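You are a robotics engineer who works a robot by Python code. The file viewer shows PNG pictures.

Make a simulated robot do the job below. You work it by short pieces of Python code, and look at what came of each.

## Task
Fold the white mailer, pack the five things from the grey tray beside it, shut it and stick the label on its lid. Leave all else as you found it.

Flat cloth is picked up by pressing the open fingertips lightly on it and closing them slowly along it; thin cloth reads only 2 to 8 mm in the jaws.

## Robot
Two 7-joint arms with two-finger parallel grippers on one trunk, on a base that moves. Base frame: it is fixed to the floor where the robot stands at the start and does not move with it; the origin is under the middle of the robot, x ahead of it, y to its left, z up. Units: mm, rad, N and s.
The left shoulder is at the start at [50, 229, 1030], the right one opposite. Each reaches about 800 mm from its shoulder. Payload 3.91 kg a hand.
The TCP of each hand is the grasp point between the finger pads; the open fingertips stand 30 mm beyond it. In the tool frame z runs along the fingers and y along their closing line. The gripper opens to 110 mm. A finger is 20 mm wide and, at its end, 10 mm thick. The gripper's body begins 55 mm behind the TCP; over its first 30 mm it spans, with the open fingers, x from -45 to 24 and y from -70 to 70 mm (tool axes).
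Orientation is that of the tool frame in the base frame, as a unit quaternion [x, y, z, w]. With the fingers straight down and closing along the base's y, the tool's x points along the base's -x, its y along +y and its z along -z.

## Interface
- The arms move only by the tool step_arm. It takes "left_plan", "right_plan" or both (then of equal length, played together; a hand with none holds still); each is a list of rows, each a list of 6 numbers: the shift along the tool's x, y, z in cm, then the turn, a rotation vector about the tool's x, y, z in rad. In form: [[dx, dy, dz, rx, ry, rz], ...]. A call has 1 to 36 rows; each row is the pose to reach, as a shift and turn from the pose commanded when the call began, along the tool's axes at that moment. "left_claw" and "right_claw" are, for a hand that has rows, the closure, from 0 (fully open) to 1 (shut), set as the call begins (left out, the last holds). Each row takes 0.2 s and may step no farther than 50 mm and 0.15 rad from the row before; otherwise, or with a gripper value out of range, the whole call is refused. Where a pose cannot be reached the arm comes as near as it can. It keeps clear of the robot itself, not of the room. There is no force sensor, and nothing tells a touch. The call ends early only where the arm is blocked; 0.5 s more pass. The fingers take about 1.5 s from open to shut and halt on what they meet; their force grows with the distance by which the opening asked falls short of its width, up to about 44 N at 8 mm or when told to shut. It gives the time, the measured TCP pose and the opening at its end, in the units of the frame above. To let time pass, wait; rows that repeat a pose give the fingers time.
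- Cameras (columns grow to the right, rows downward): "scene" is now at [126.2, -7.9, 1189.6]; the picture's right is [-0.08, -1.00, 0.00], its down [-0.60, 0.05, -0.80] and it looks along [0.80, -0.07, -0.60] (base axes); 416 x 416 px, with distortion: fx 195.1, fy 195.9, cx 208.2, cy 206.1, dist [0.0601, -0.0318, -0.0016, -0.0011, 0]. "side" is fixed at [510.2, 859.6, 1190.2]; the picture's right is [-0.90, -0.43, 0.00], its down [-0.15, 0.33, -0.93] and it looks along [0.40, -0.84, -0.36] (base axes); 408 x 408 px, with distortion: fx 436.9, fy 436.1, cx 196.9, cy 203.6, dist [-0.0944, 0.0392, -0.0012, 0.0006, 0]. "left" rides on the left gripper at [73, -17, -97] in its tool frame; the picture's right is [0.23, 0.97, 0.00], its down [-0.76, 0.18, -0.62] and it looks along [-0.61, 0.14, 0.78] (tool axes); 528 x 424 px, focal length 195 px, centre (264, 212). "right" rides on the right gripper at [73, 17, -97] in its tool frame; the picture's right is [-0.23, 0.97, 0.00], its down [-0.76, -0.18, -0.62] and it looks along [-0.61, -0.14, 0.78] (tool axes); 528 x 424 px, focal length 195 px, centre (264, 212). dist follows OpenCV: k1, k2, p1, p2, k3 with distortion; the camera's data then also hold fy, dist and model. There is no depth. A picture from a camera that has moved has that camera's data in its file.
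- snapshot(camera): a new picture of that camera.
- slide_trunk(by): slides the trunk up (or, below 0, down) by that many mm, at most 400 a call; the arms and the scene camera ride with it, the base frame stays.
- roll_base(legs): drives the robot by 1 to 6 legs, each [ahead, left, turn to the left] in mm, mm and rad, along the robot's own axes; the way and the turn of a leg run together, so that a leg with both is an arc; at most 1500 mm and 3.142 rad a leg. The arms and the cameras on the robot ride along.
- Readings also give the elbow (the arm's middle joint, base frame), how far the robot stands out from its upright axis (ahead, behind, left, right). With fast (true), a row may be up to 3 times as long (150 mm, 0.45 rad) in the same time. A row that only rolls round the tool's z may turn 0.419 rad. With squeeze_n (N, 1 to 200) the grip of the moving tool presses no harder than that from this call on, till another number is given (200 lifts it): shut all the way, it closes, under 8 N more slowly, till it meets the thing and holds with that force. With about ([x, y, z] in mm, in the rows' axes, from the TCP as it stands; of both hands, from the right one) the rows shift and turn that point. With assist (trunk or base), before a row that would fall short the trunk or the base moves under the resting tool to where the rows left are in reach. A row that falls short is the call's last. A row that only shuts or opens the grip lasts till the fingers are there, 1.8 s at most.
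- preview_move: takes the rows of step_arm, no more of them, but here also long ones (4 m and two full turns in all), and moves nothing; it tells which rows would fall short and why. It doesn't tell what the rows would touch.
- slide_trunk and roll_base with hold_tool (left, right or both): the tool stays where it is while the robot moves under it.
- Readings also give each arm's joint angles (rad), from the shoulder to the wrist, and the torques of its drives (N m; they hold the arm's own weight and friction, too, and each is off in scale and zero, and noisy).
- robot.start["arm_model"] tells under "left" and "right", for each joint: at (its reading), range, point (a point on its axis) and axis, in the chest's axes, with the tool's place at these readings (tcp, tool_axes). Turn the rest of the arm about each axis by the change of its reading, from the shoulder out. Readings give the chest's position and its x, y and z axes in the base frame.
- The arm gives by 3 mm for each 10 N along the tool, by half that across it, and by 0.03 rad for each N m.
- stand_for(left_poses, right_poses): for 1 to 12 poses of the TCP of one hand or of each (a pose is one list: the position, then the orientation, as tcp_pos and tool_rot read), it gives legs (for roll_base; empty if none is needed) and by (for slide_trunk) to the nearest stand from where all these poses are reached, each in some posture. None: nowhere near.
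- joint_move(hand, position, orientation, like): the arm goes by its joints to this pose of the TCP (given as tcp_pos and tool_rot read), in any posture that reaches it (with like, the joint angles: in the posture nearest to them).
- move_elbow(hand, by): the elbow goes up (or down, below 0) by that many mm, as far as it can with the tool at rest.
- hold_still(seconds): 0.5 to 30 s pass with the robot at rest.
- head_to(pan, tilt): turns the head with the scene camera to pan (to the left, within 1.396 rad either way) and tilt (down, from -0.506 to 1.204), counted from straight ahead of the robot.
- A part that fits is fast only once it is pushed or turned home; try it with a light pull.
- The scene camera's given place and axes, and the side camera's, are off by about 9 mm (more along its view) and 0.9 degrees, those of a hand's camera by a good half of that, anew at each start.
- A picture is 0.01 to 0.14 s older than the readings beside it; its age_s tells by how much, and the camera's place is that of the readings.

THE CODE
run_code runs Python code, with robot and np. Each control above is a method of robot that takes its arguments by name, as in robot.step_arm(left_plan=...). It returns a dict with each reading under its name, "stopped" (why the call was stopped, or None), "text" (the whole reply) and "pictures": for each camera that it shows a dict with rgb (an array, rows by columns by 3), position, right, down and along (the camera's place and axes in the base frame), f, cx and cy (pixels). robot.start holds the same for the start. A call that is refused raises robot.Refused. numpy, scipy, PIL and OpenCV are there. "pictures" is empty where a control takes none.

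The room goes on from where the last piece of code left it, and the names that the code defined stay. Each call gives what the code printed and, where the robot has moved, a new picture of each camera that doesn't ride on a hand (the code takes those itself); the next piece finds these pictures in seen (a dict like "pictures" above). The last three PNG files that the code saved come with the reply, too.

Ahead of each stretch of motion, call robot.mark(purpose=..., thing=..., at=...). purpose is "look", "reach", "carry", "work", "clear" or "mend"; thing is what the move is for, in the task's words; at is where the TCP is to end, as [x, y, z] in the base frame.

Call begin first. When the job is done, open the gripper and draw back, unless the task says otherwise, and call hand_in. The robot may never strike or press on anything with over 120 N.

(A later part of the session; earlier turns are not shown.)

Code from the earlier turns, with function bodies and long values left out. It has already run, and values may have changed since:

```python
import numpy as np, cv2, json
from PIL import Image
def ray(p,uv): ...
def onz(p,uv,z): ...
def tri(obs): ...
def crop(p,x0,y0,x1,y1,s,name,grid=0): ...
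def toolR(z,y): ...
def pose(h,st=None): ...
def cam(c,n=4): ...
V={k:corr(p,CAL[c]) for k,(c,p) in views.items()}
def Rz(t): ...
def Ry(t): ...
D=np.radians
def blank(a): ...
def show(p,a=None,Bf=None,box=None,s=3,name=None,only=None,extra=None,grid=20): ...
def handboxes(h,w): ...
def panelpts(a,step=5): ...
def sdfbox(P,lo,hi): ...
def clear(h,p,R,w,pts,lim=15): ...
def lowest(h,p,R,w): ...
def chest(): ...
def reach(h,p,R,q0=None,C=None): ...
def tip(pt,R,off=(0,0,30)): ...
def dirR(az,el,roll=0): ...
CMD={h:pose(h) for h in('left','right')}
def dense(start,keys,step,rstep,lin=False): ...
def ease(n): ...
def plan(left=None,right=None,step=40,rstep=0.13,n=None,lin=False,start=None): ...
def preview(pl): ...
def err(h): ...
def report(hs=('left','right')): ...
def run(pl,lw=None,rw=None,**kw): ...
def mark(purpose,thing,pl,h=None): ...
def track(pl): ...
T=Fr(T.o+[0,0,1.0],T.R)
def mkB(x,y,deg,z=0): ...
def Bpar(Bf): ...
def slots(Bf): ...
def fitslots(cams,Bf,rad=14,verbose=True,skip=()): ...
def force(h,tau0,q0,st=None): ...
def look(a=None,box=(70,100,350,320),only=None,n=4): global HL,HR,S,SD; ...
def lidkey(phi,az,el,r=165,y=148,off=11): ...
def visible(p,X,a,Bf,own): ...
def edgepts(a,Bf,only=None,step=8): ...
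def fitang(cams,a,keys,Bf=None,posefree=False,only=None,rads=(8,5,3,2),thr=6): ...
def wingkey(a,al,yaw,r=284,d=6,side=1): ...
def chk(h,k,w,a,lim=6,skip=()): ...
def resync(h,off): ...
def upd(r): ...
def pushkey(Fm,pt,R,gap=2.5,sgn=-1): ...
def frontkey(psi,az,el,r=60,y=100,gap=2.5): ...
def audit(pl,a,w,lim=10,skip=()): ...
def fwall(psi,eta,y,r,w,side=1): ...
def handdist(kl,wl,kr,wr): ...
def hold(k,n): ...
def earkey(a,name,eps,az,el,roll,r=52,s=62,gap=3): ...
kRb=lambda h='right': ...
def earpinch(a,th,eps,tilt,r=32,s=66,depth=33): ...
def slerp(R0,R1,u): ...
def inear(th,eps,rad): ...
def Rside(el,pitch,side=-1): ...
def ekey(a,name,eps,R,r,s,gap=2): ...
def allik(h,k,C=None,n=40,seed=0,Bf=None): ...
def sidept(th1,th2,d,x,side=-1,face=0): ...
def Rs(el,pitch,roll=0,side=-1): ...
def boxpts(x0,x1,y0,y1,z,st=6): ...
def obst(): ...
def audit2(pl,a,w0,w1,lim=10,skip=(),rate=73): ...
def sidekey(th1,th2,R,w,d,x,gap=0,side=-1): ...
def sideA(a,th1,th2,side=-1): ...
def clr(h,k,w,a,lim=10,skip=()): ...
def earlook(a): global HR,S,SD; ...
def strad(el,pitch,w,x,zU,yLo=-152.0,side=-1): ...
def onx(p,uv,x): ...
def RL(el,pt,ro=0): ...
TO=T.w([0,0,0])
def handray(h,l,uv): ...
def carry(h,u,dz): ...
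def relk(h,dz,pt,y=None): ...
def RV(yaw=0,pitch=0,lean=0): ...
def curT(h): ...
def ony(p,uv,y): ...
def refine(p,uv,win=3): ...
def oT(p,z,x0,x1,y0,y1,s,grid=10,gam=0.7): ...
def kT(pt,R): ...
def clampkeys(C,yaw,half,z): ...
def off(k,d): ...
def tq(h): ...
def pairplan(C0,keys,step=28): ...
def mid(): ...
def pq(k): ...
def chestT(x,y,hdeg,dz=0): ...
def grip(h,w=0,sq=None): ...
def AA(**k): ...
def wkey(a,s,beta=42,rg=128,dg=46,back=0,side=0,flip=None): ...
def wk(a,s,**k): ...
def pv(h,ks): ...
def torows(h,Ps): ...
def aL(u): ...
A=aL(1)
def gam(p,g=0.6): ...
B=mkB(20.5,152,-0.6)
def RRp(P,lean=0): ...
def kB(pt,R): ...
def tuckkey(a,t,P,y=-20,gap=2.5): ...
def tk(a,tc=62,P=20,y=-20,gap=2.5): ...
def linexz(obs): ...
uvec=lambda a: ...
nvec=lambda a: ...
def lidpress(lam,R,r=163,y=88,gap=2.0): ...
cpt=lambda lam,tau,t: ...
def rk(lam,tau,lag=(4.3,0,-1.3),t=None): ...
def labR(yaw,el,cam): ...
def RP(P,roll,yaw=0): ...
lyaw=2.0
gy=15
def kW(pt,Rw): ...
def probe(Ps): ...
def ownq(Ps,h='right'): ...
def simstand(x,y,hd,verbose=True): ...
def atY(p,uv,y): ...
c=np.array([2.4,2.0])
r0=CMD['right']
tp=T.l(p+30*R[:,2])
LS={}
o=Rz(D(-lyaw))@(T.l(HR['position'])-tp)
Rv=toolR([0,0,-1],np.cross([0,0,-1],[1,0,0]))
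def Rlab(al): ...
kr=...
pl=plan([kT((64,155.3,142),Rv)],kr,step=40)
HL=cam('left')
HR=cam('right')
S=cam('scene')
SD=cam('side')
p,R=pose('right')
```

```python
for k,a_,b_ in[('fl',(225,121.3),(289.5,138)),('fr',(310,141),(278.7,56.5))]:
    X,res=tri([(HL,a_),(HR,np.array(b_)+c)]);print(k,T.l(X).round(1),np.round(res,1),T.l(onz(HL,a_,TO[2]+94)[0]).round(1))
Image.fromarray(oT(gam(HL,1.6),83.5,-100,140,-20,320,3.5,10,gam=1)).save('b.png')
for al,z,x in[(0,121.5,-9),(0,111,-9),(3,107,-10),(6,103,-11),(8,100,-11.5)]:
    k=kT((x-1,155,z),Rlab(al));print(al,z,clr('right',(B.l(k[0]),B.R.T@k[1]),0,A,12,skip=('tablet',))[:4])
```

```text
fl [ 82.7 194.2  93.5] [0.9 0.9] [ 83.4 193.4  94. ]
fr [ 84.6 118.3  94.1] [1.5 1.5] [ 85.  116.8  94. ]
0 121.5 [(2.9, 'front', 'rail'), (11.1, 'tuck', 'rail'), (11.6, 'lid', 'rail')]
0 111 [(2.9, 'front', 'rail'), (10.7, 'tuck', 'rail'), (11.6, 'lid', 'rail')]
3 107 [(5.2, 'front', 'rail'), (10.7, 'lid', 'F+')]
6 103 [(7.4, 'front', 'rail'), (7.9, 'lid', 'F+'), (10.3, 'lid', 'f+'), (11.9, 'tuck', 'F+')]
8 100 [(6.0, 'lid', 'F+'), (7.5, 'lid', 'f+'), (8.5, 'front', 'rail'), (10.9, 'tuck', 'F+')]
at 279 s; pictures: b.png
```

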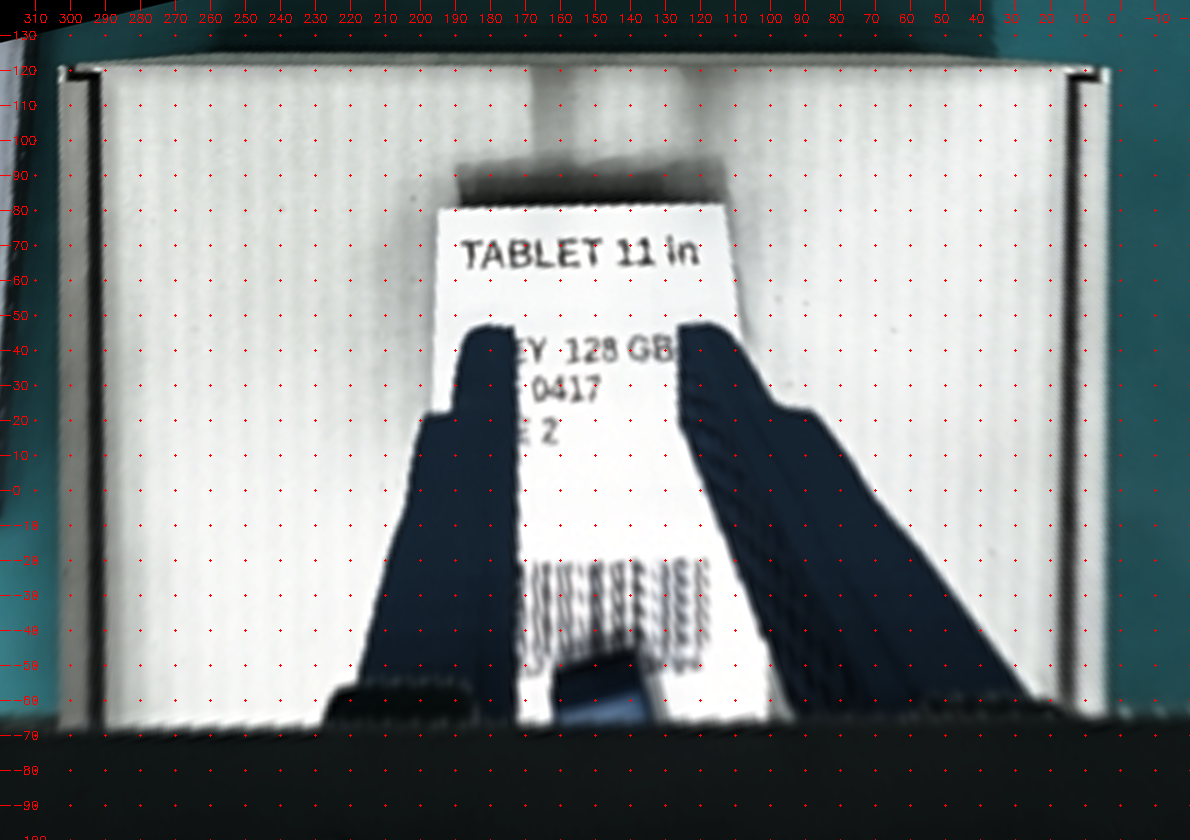

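```python
def Rlab(al): return Rz(D(-1.3))@Ry(D(al))@labR(gy,0,-1)
pr=[kT((-9.5,155.3,117),Rlab(1)),kT((-10,155.3,112),Rlab(2)),kT((-10.8,155.3,107),Rlab(4.2)),kT((-11.5,155.3,103),Rlab(6.5)),kT((-12,155.3,100.6),Rlab(8))]
pll=[kT((64,153.6,z),Rv) for z in(138,129,119,109,103)]
pl={'left':pll,'right':pr};preview(pl);print(min(handdist(a,30,b,0)[0] for a,b in zip(pll,pr)))
mark('carry','label',pl,'right');run(pl)
HL=cam('left');HR=cam('right');S=cam('scene');SD=cam('side');V['HL36']=HL;V['HR36']=HR;V['S36']=S;V['SD36']=SD
Image.fromarray(oT(gam(HL,1.6),83.5,-100,140,-20,320,3.5,10,gam=1)).save('b.png')
crop(gam(HR,1),200,20,400,250,4.5,'a.png',10);crop(gam(SD,1.2),100,160,260,260,7,'c.png',10)
p,R=pose('right');print(T.l(p+30*R[:,2]))
```

```text
preview 5 rows: every row is in reach
62.1
left tip(B) [ 43.5   0.6 103. ] err [ 0.1 -1.5  0. ] [ 0.004  0.003 -0.002] w 30.1 q [ 1.82  0.47 -2.08  1.28 -1.24  1.27  0.95] elb [-145.  221.  407.]
right tip(B) [-33.9   3.9 100.8] err [-1.3  0.9  0.3] [-0.     0.001  0.002] w 0.0 q [ 1.08  0.06 -1.81  1.68 -0.45 -1.23  0.18] elb [-285. -341.  193.]
[-13.34  156.287 100.843]
at 281 s; pictures: scene, side, b.png, a.png, c.png
```

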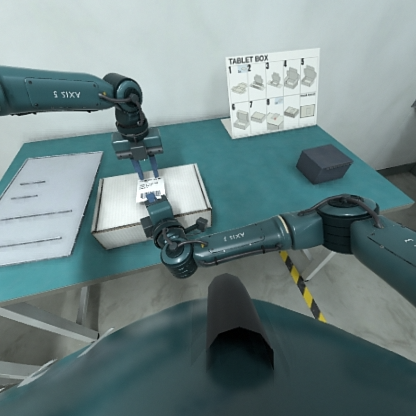

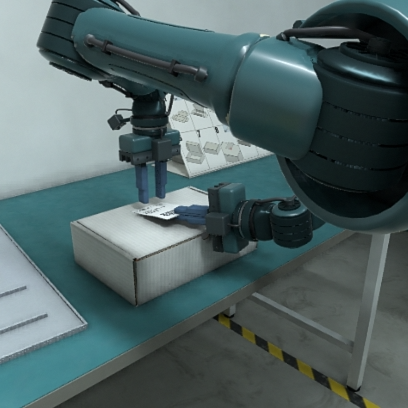

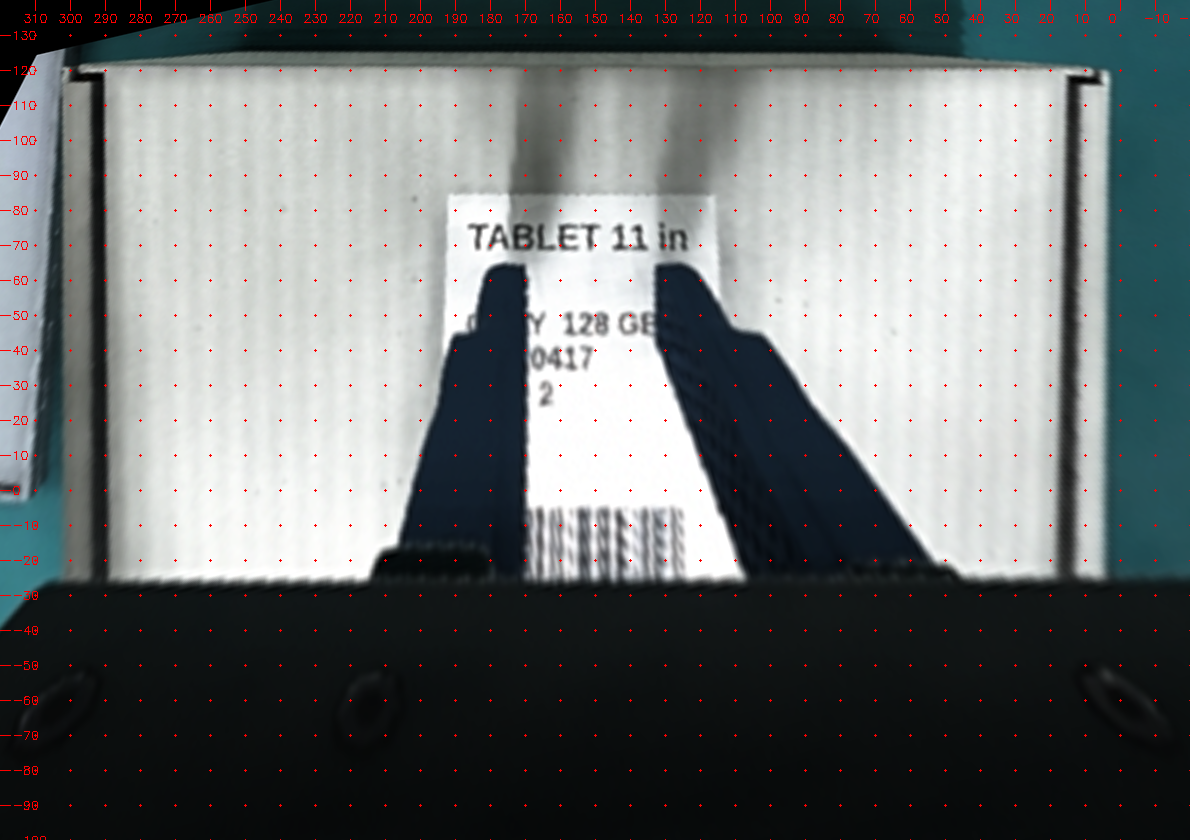

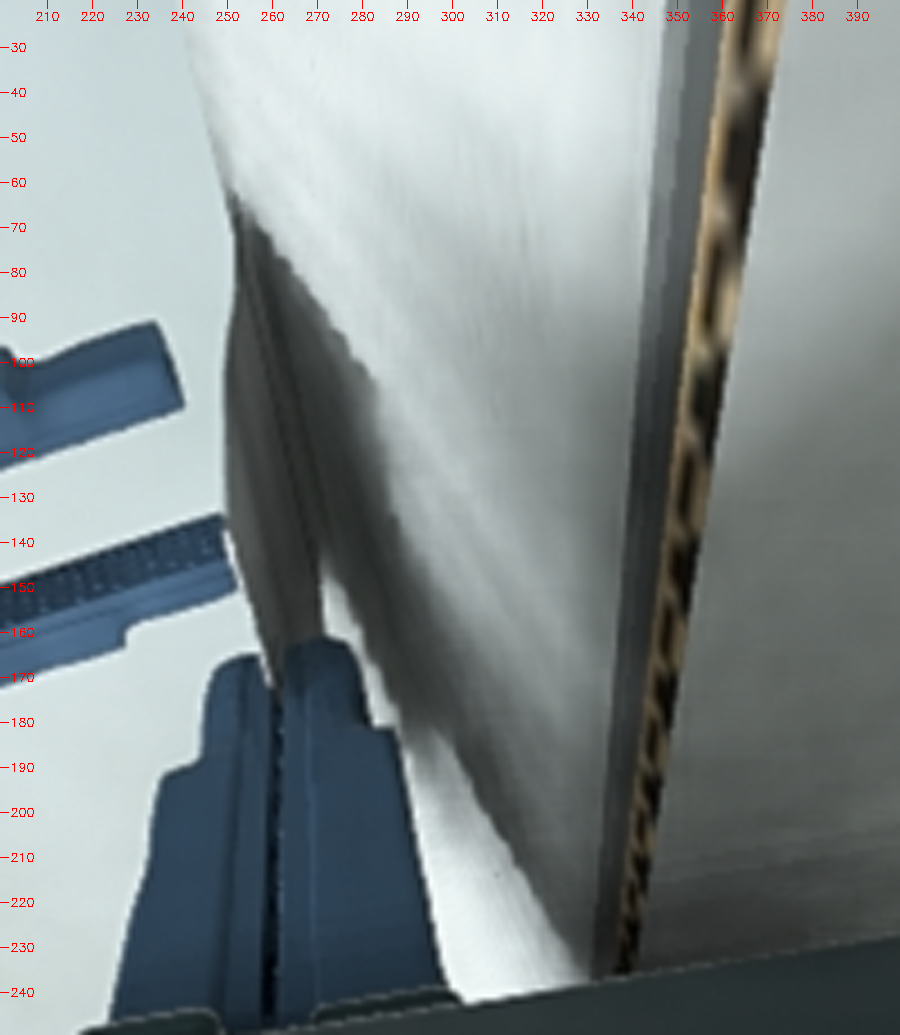

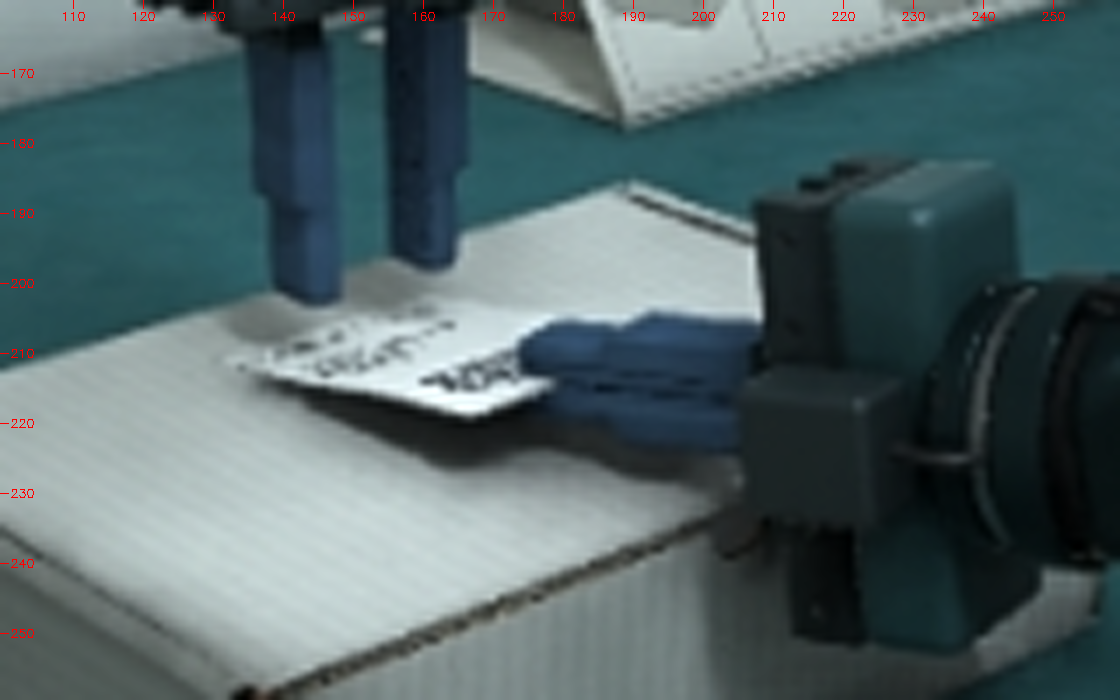

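```python
pl={'left':[kT((65,154.8,z),Rv) for z in(95,88,83,80,80)]}
mark('work','label',pl);run(pl);print(tq('left'))
HR=cam('right');crop(gam(HR,1),200,20,400,250,4.5,'a.png',10)
r0=CMD['right'];zr=T.R.T@r0[1][:,2];bk=Rz(D(-1.3))@Ry(D(8))@np.array([-1.,0,0])
pr=[r0,off(r0,bk*5),off(r0,bk*14),off(r0,bk*26),off(r0,bk*42+np.array([0,-3,3])),off(r0,bk*58+np.array([0,-16,8])),off(r0,bk*66+np.array([0,-35,14]))]
pl={'right':pr};preview(pl)
mark('clear','label',pl);run(pl,rw=7,squeeze_n=200)
HL=cam('left');HR=cam('right');S=cam('scene');SD=cam('side');V['HL37']=HL;V['HR37']=HR;V['S37']=S;V['SD37']=SD
crop(gam(HR,1),180,20,400,250,4.5,'b.png',10);crop(gam(SD,1.2),100,160,260,260,7,'c.png',10);report(['left'])
```

```text
left tip(B) [44.1  4.  83. ] err [-0.4  0.7  3. ] [ 0.002  0.    -0.002] w 30.1 q [ 1.78  0.47 -2.09  1.27 -1.25  1.24  0.94] elb [-142.  221.  396.]
[10.1  -1.19  5.57 -1.84 -0.21 -0.69  0.15]
preview 7 rows: every row is in reach
right tip(B) [-100.5  -30.7  123.1] err [-3.   0.6 -0.7] [-0.002 -0.002  0.002] w 8.0 q [ 1.07  0.19 -1.84  2.   -0.48 -1.41  0.11] elb [-299. -382.  195.]
left tip(B) [44.2  4.  82.9] err [-0.5  0.7  2.9] [ 0.001 -0.006 -0.002] w 30.2 q [ 1.78  0.47 -2.09  1.28 -1.26  1.23  0.95] elb [-141.  222.  394.]
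at 284 s; pictures: scene, side, a.png, b.png, c.png
```

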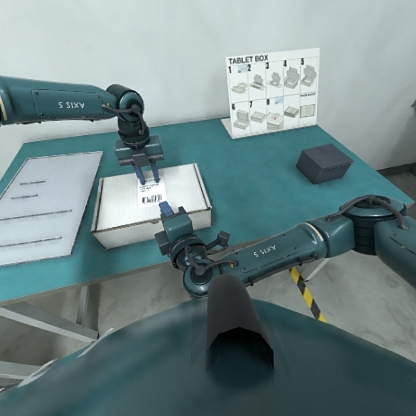

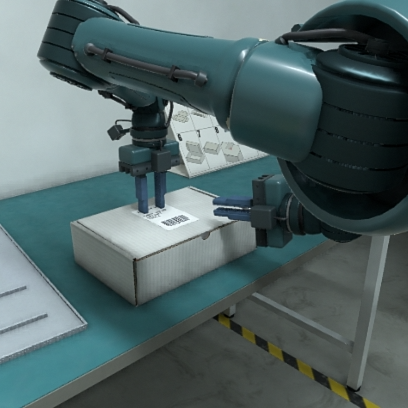

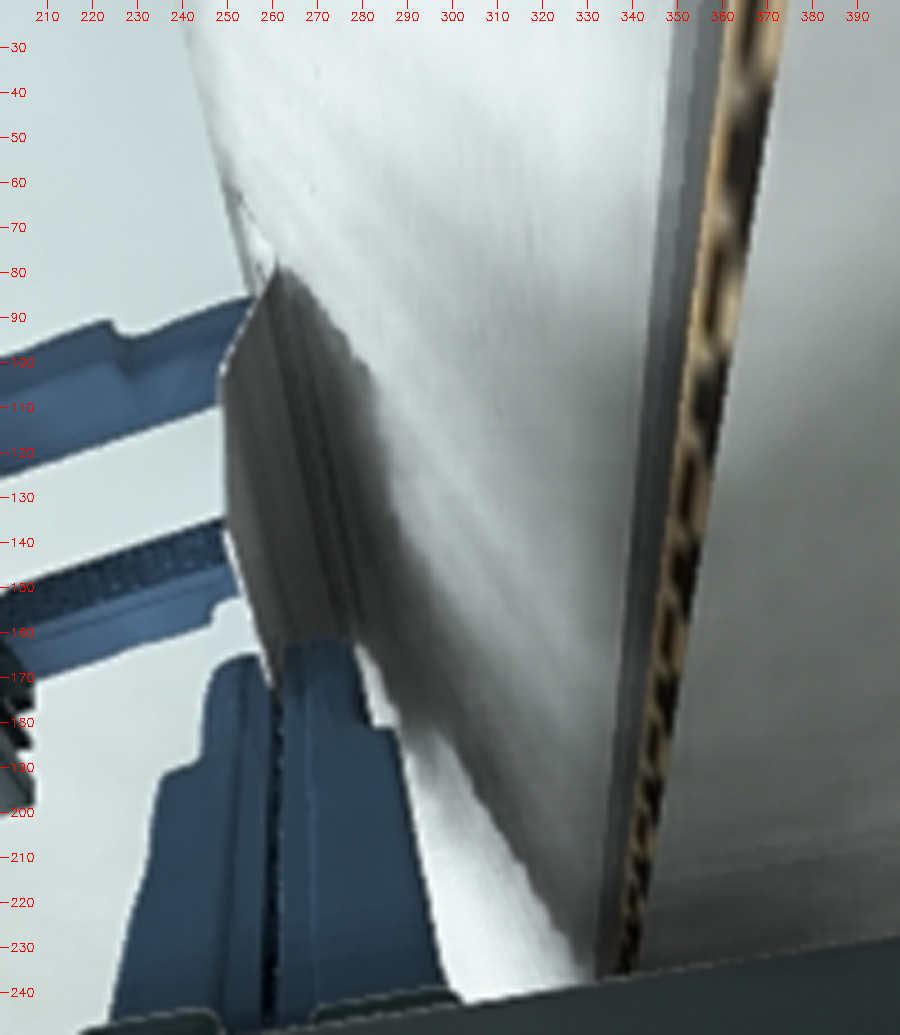

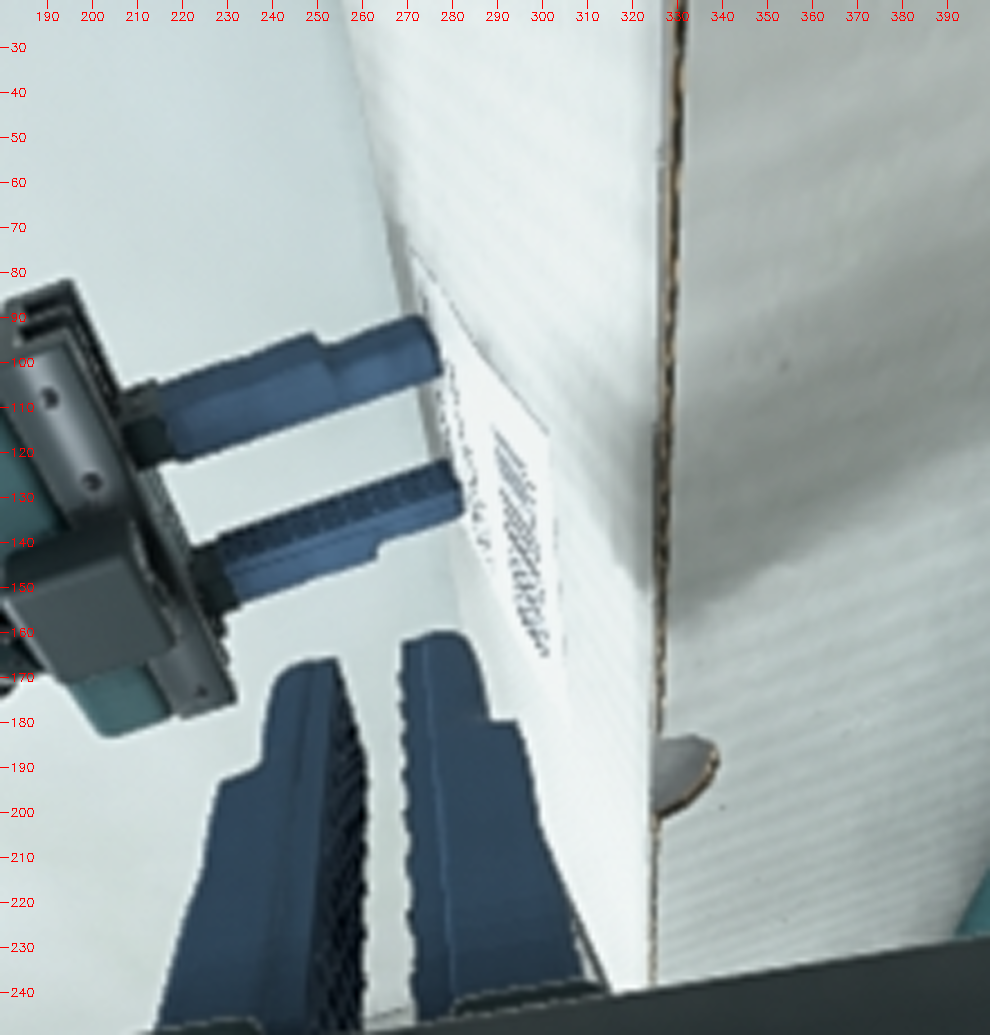

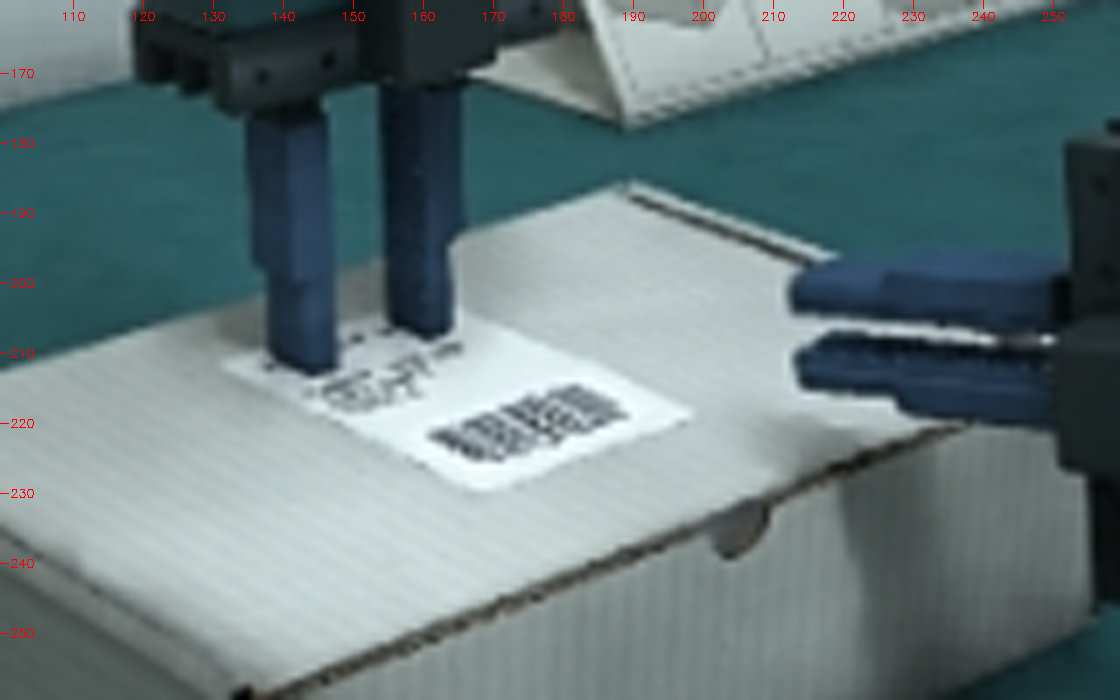

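```python
seq=[(65,77.5),(65,77.5),(65,77.5),(63,88),(46,94),(29,89),(27,82),(27,77.3),(27,77.3),(27,77.3)]
pll=[kT((x,154.2,z),Rv) for x,z in seq]
pr=plan(None,[kT((-100,20,145),Rlab(12)),kT((-110,-120,165),Rlab(18))],n=len(seq))['right']
pl={'left':pll,'right':pr};preview(pl);audit2({'right':pr},A,8,70,lim=10,skip=('tablet',))
mark('work','label',pl,'left');run(pl,rw=110);print(tq('left'))
seq=[(25,88),(8,94),(-9,89),(-11,82),(-11,77),(-11,77),(-11,77)]
pl={'left':[kT((x,154.2,z),Rv) for x,z in seq]}
mark('work','label',pl,'left');run(pl);print(tq('left'))
HL=cam('left');HR=cam('right');S=cam('scene');SD=cam('side');V['HL38']=HL;V['SD38']=SD
Image.fromarray(oT(gam(HL,1.6),83.5,-100,140,-20,320,3.5,10,gam=1)).save('b.png')
crop(gam(SD,1.2),60,160,280,320,5,'c.png',10);
```

```text
preview 10 rows: every row is in reach
left tip(B) [ 7.8  2.6 81.9] err [1.  0.3 4.6] [ 0.001 -0.008  0.002] w 29.7 q [ 1.83  0.53 -2.12  1.48 -1.3   1.19  1.08] elb [-145.  240.  409.]
right tip(B) [-129.5 -273.8  164.1] err [-1.9 -0.5 -1. ] [ 0.002 -0.     0.   ] w 110.3 q [ 1.35  1.14 -1.86  2.44 -0.24 -0.83  0.13] elb [-474. -583.  310.]
[10.   -1.98  6.57 -1.05  0.04 -0.66  0.  ]
left tip(B) [-33.1   1.4  80.5] err [-1.7 -0.5  3.5] [ 0.003 -0.004 -0.002] w 29.7 q [ 1.88  0.56 -2.15  1.66 -1.32  1.15  1.21] elb [-151.  252.  419.]
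[ 8.94 -1.3   6.01 -1.86 -0.24 -0.72  0.1 ]
at 288 s; pictures: scene, side, b.png, c.png
```

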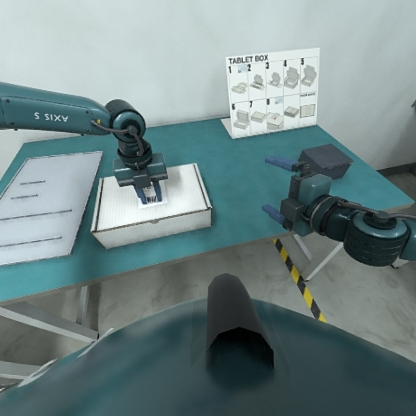

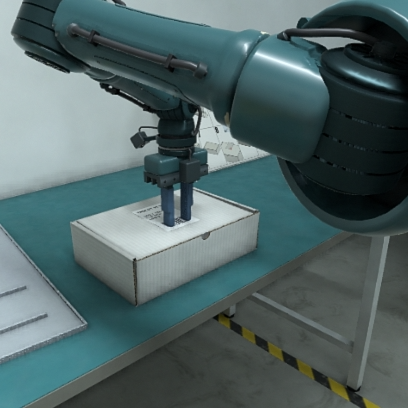

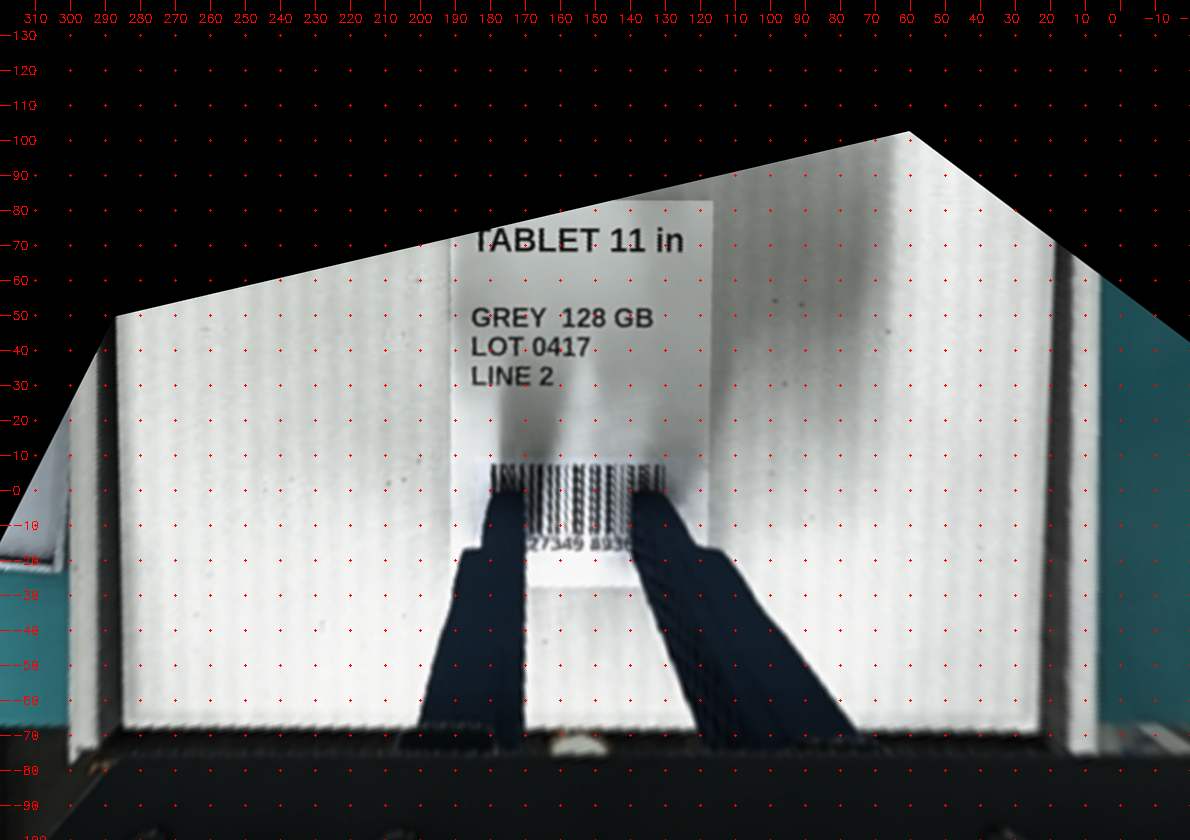

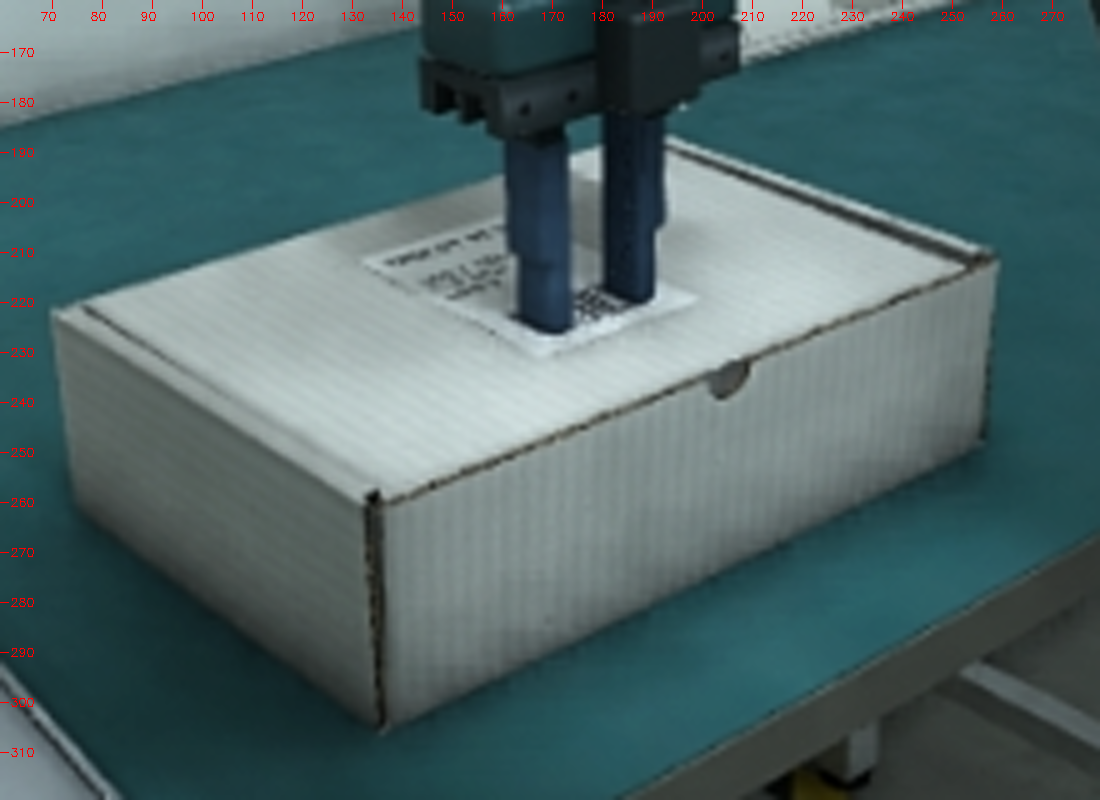

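```python
pl={'left':[kT((-11,154.2,74.8),Rv)]*2};mark('work','label',pl);run(pl);print(tq('left'))
pl=plan([kT((-11,154.5,96),Rv)+(16,),kT((-25,190,150),Rv)],None,step=40);preview(pl)
mark('clear','label',pl);run(pl)
HL=cam('left');V['HL39']=HL
Image.fromarray(oT(gam(HL,1.6),83,-100,140,-20,320,3.5,10,gam=1)).save('b.png')
SD=cam('side');crop(gam(SD,1.2),60,160,280,320,5,'c.png',10);
```

```text
left tip(B) [-33.1   1.4  80.4] err [-1.7 -0.5  5.6] [ 0.003 -0.006  0.002] w 29.7 q [ 1.88  0.56 -2.15  1.66 -1.33  1.15  1.21] elb [-151.  252.  419.]
[ 6.3  -1.96  4.13 -0.91 -0.46 -1.43  0.11]
preview 3 rows: every row is in reach
left tip(B) [-49.1  37.6 149.7] err [-3.3  0.1 -0.3] [ 0.    -0.002 -0.002] w 30.0 q [ 2.04  0.71 -2.11  1.78 -1.27  1.29  1.18] elb [-178.  296.  444.]
at 290 s; pictures: scene, side, b.png, c.png
```

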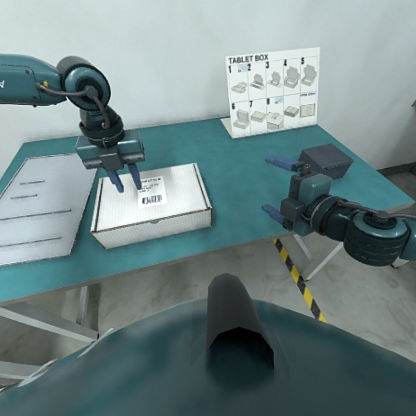

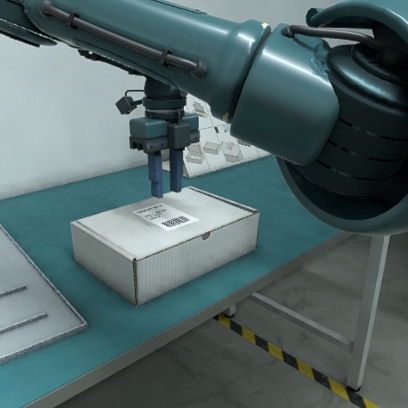

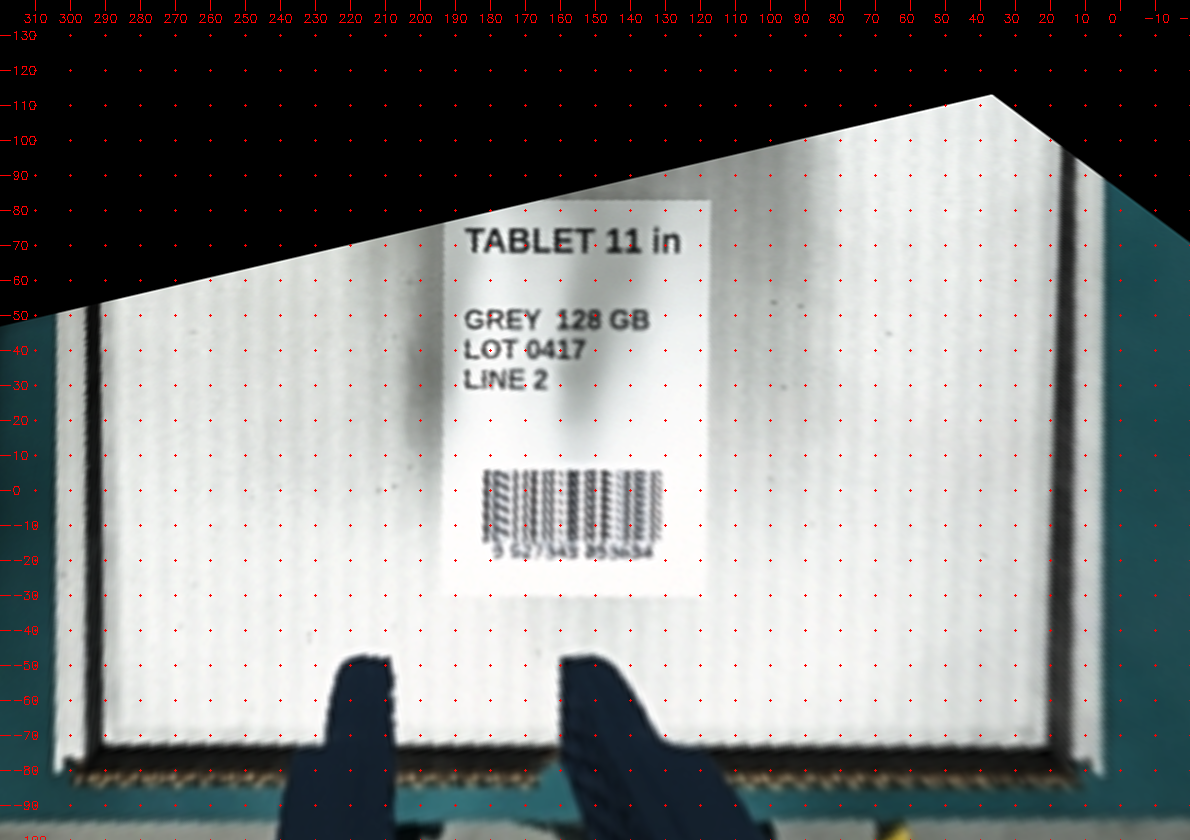

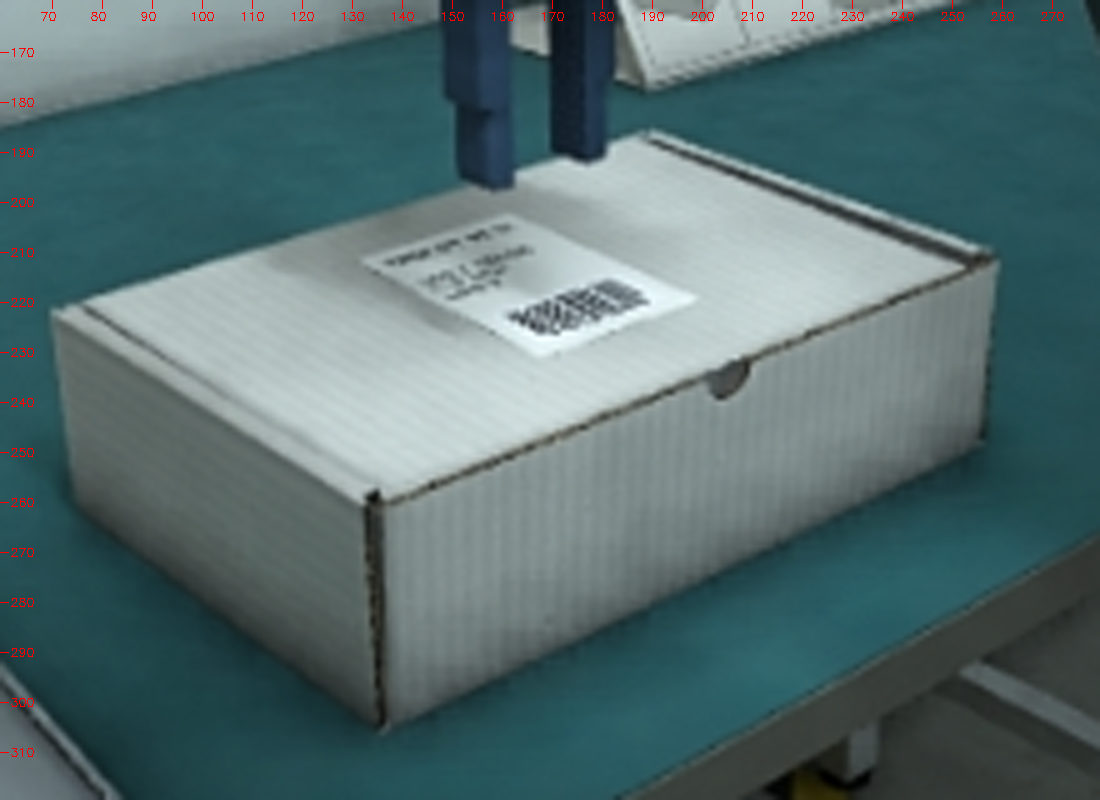

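```python
pl=plan([kT((-75,330,205),Rv)],None,step=42);preview(pl)
mark('clear','white mailer',pl);run(pl,lw=110,squeeze_n=200)
SD1=cam('side');r=upd(robot.hold_still(seconds=2));SD=cam('side');S=cam('scene',6)
d=np.abs(SD['rgb'].astype(float)-SD1['rgb'].astype(float))[180:310,65:265].mean(2);print('change on the box in 2 s',d.mean().round(2),d.max().round(1))
Image.fromarray(np.hstack([cv2.resize(V['D0']['rgb'],None,fx=1.6,fy=1.6),cv2.resize(SD['rgb'],None,fx=1.6,fy=1.6)])).save('c.png')
Image.fromarray(cv2.resize(S['rgb'],None,fx=2.6,fy=2.6,interpolation=cv2.INTER_CUBIC)).save('a.png')
Image.fromarray(np.hstack([oT(V['S1'],4,-100,430,330,700,1.5,50),oT(S,4,-100,430,330,700,1.5,50)])).save('b.png')
for k,p,uv in(('before',V['S31'],(313,184.3)),('now',S,(313,184.3))): print(k,T.l(onz(p,uv,TO[2]-2.5)[0]).round(1))
print(np.abs(S['rgb'].astype(float)-V['S34']['rgb'].astype(float))[145:160,295:318].mean().round(1))
```

```text
preview 5 rows: every row is in reach
left tip(B) [-97.6 177.6 204.1] err [-0.2  0.7 -0.9] [-0.002 -0.    -0.   ] w 110.1 q [ 2.31  1.22 -2.15  2.04 -1.3   1.57  1.  ] elb [-279.  417.  420.]
change on the box in 2 s 0.52 14.3
before [  -2.2 -384.2   -2.5]
now [  -4.7 -381.1   -2.5]
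2.4
at 293 s; pictures: scene, side, c.png, a.png, b.png
```

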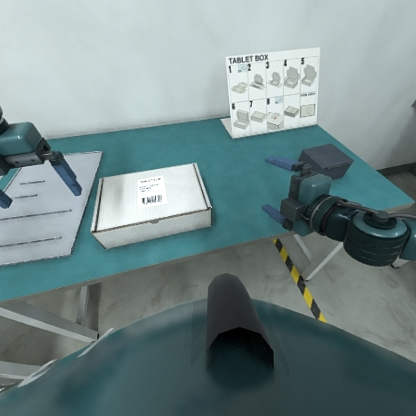

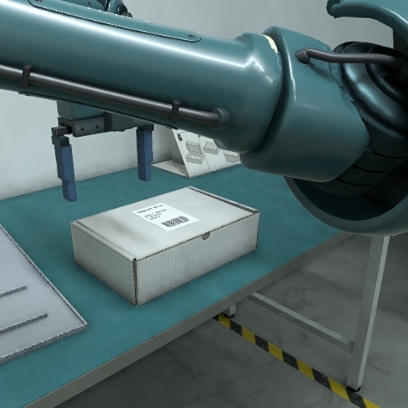

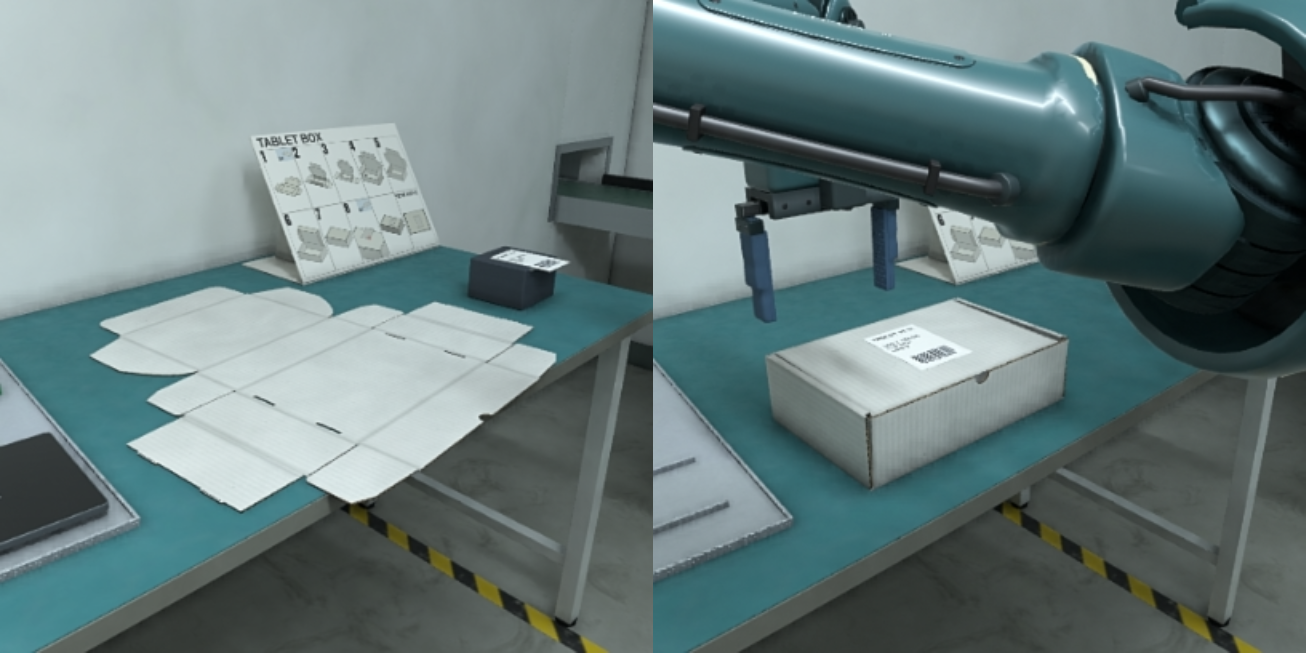

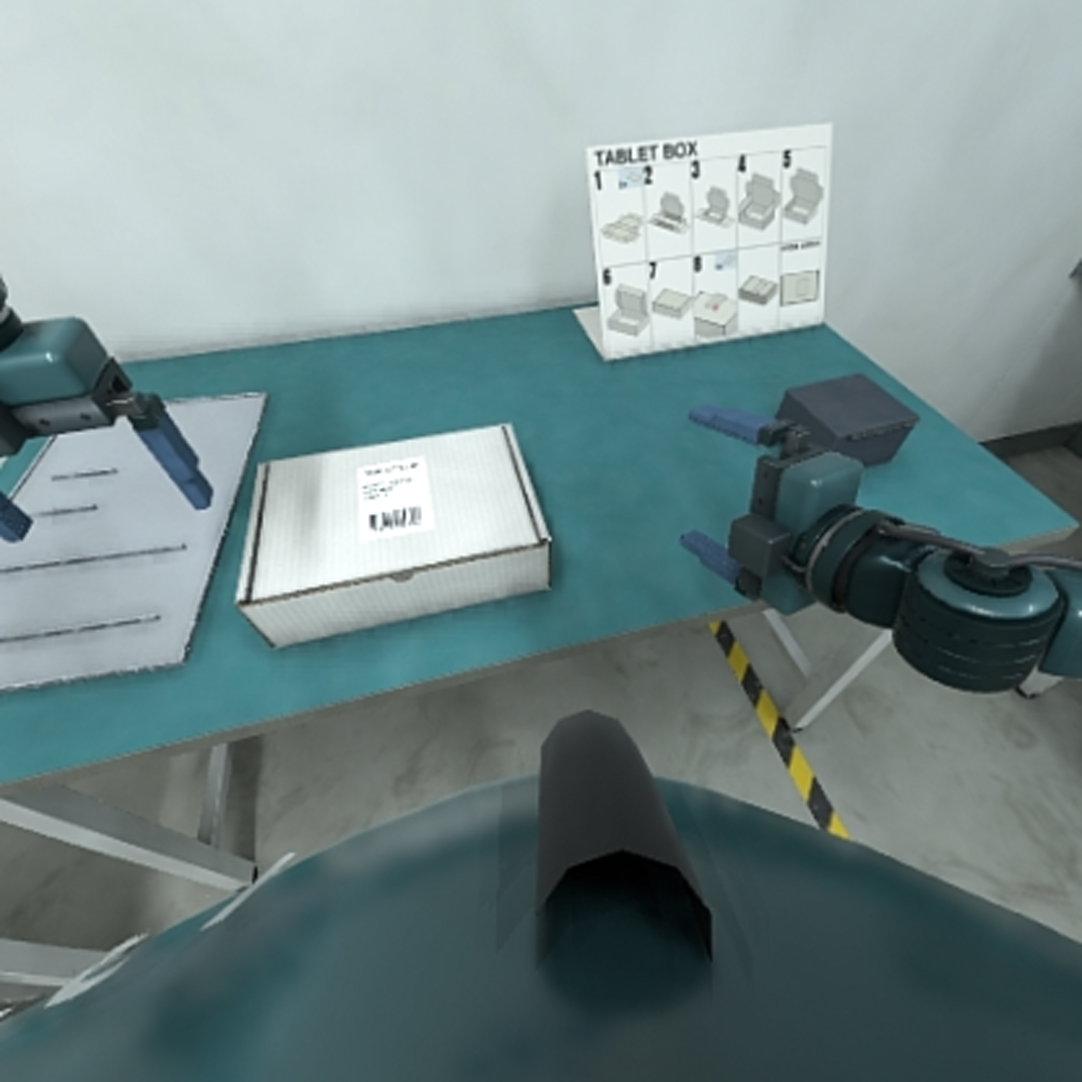

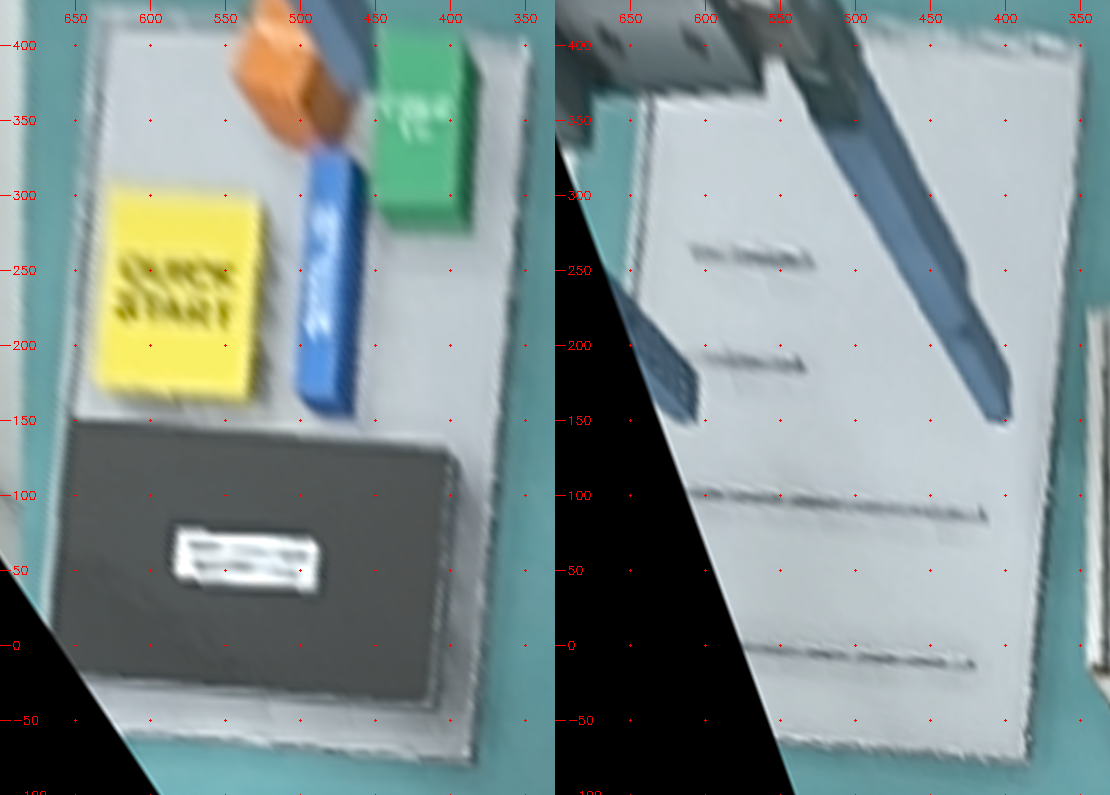

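Request:
hand_in()

```text
Handed in.
```

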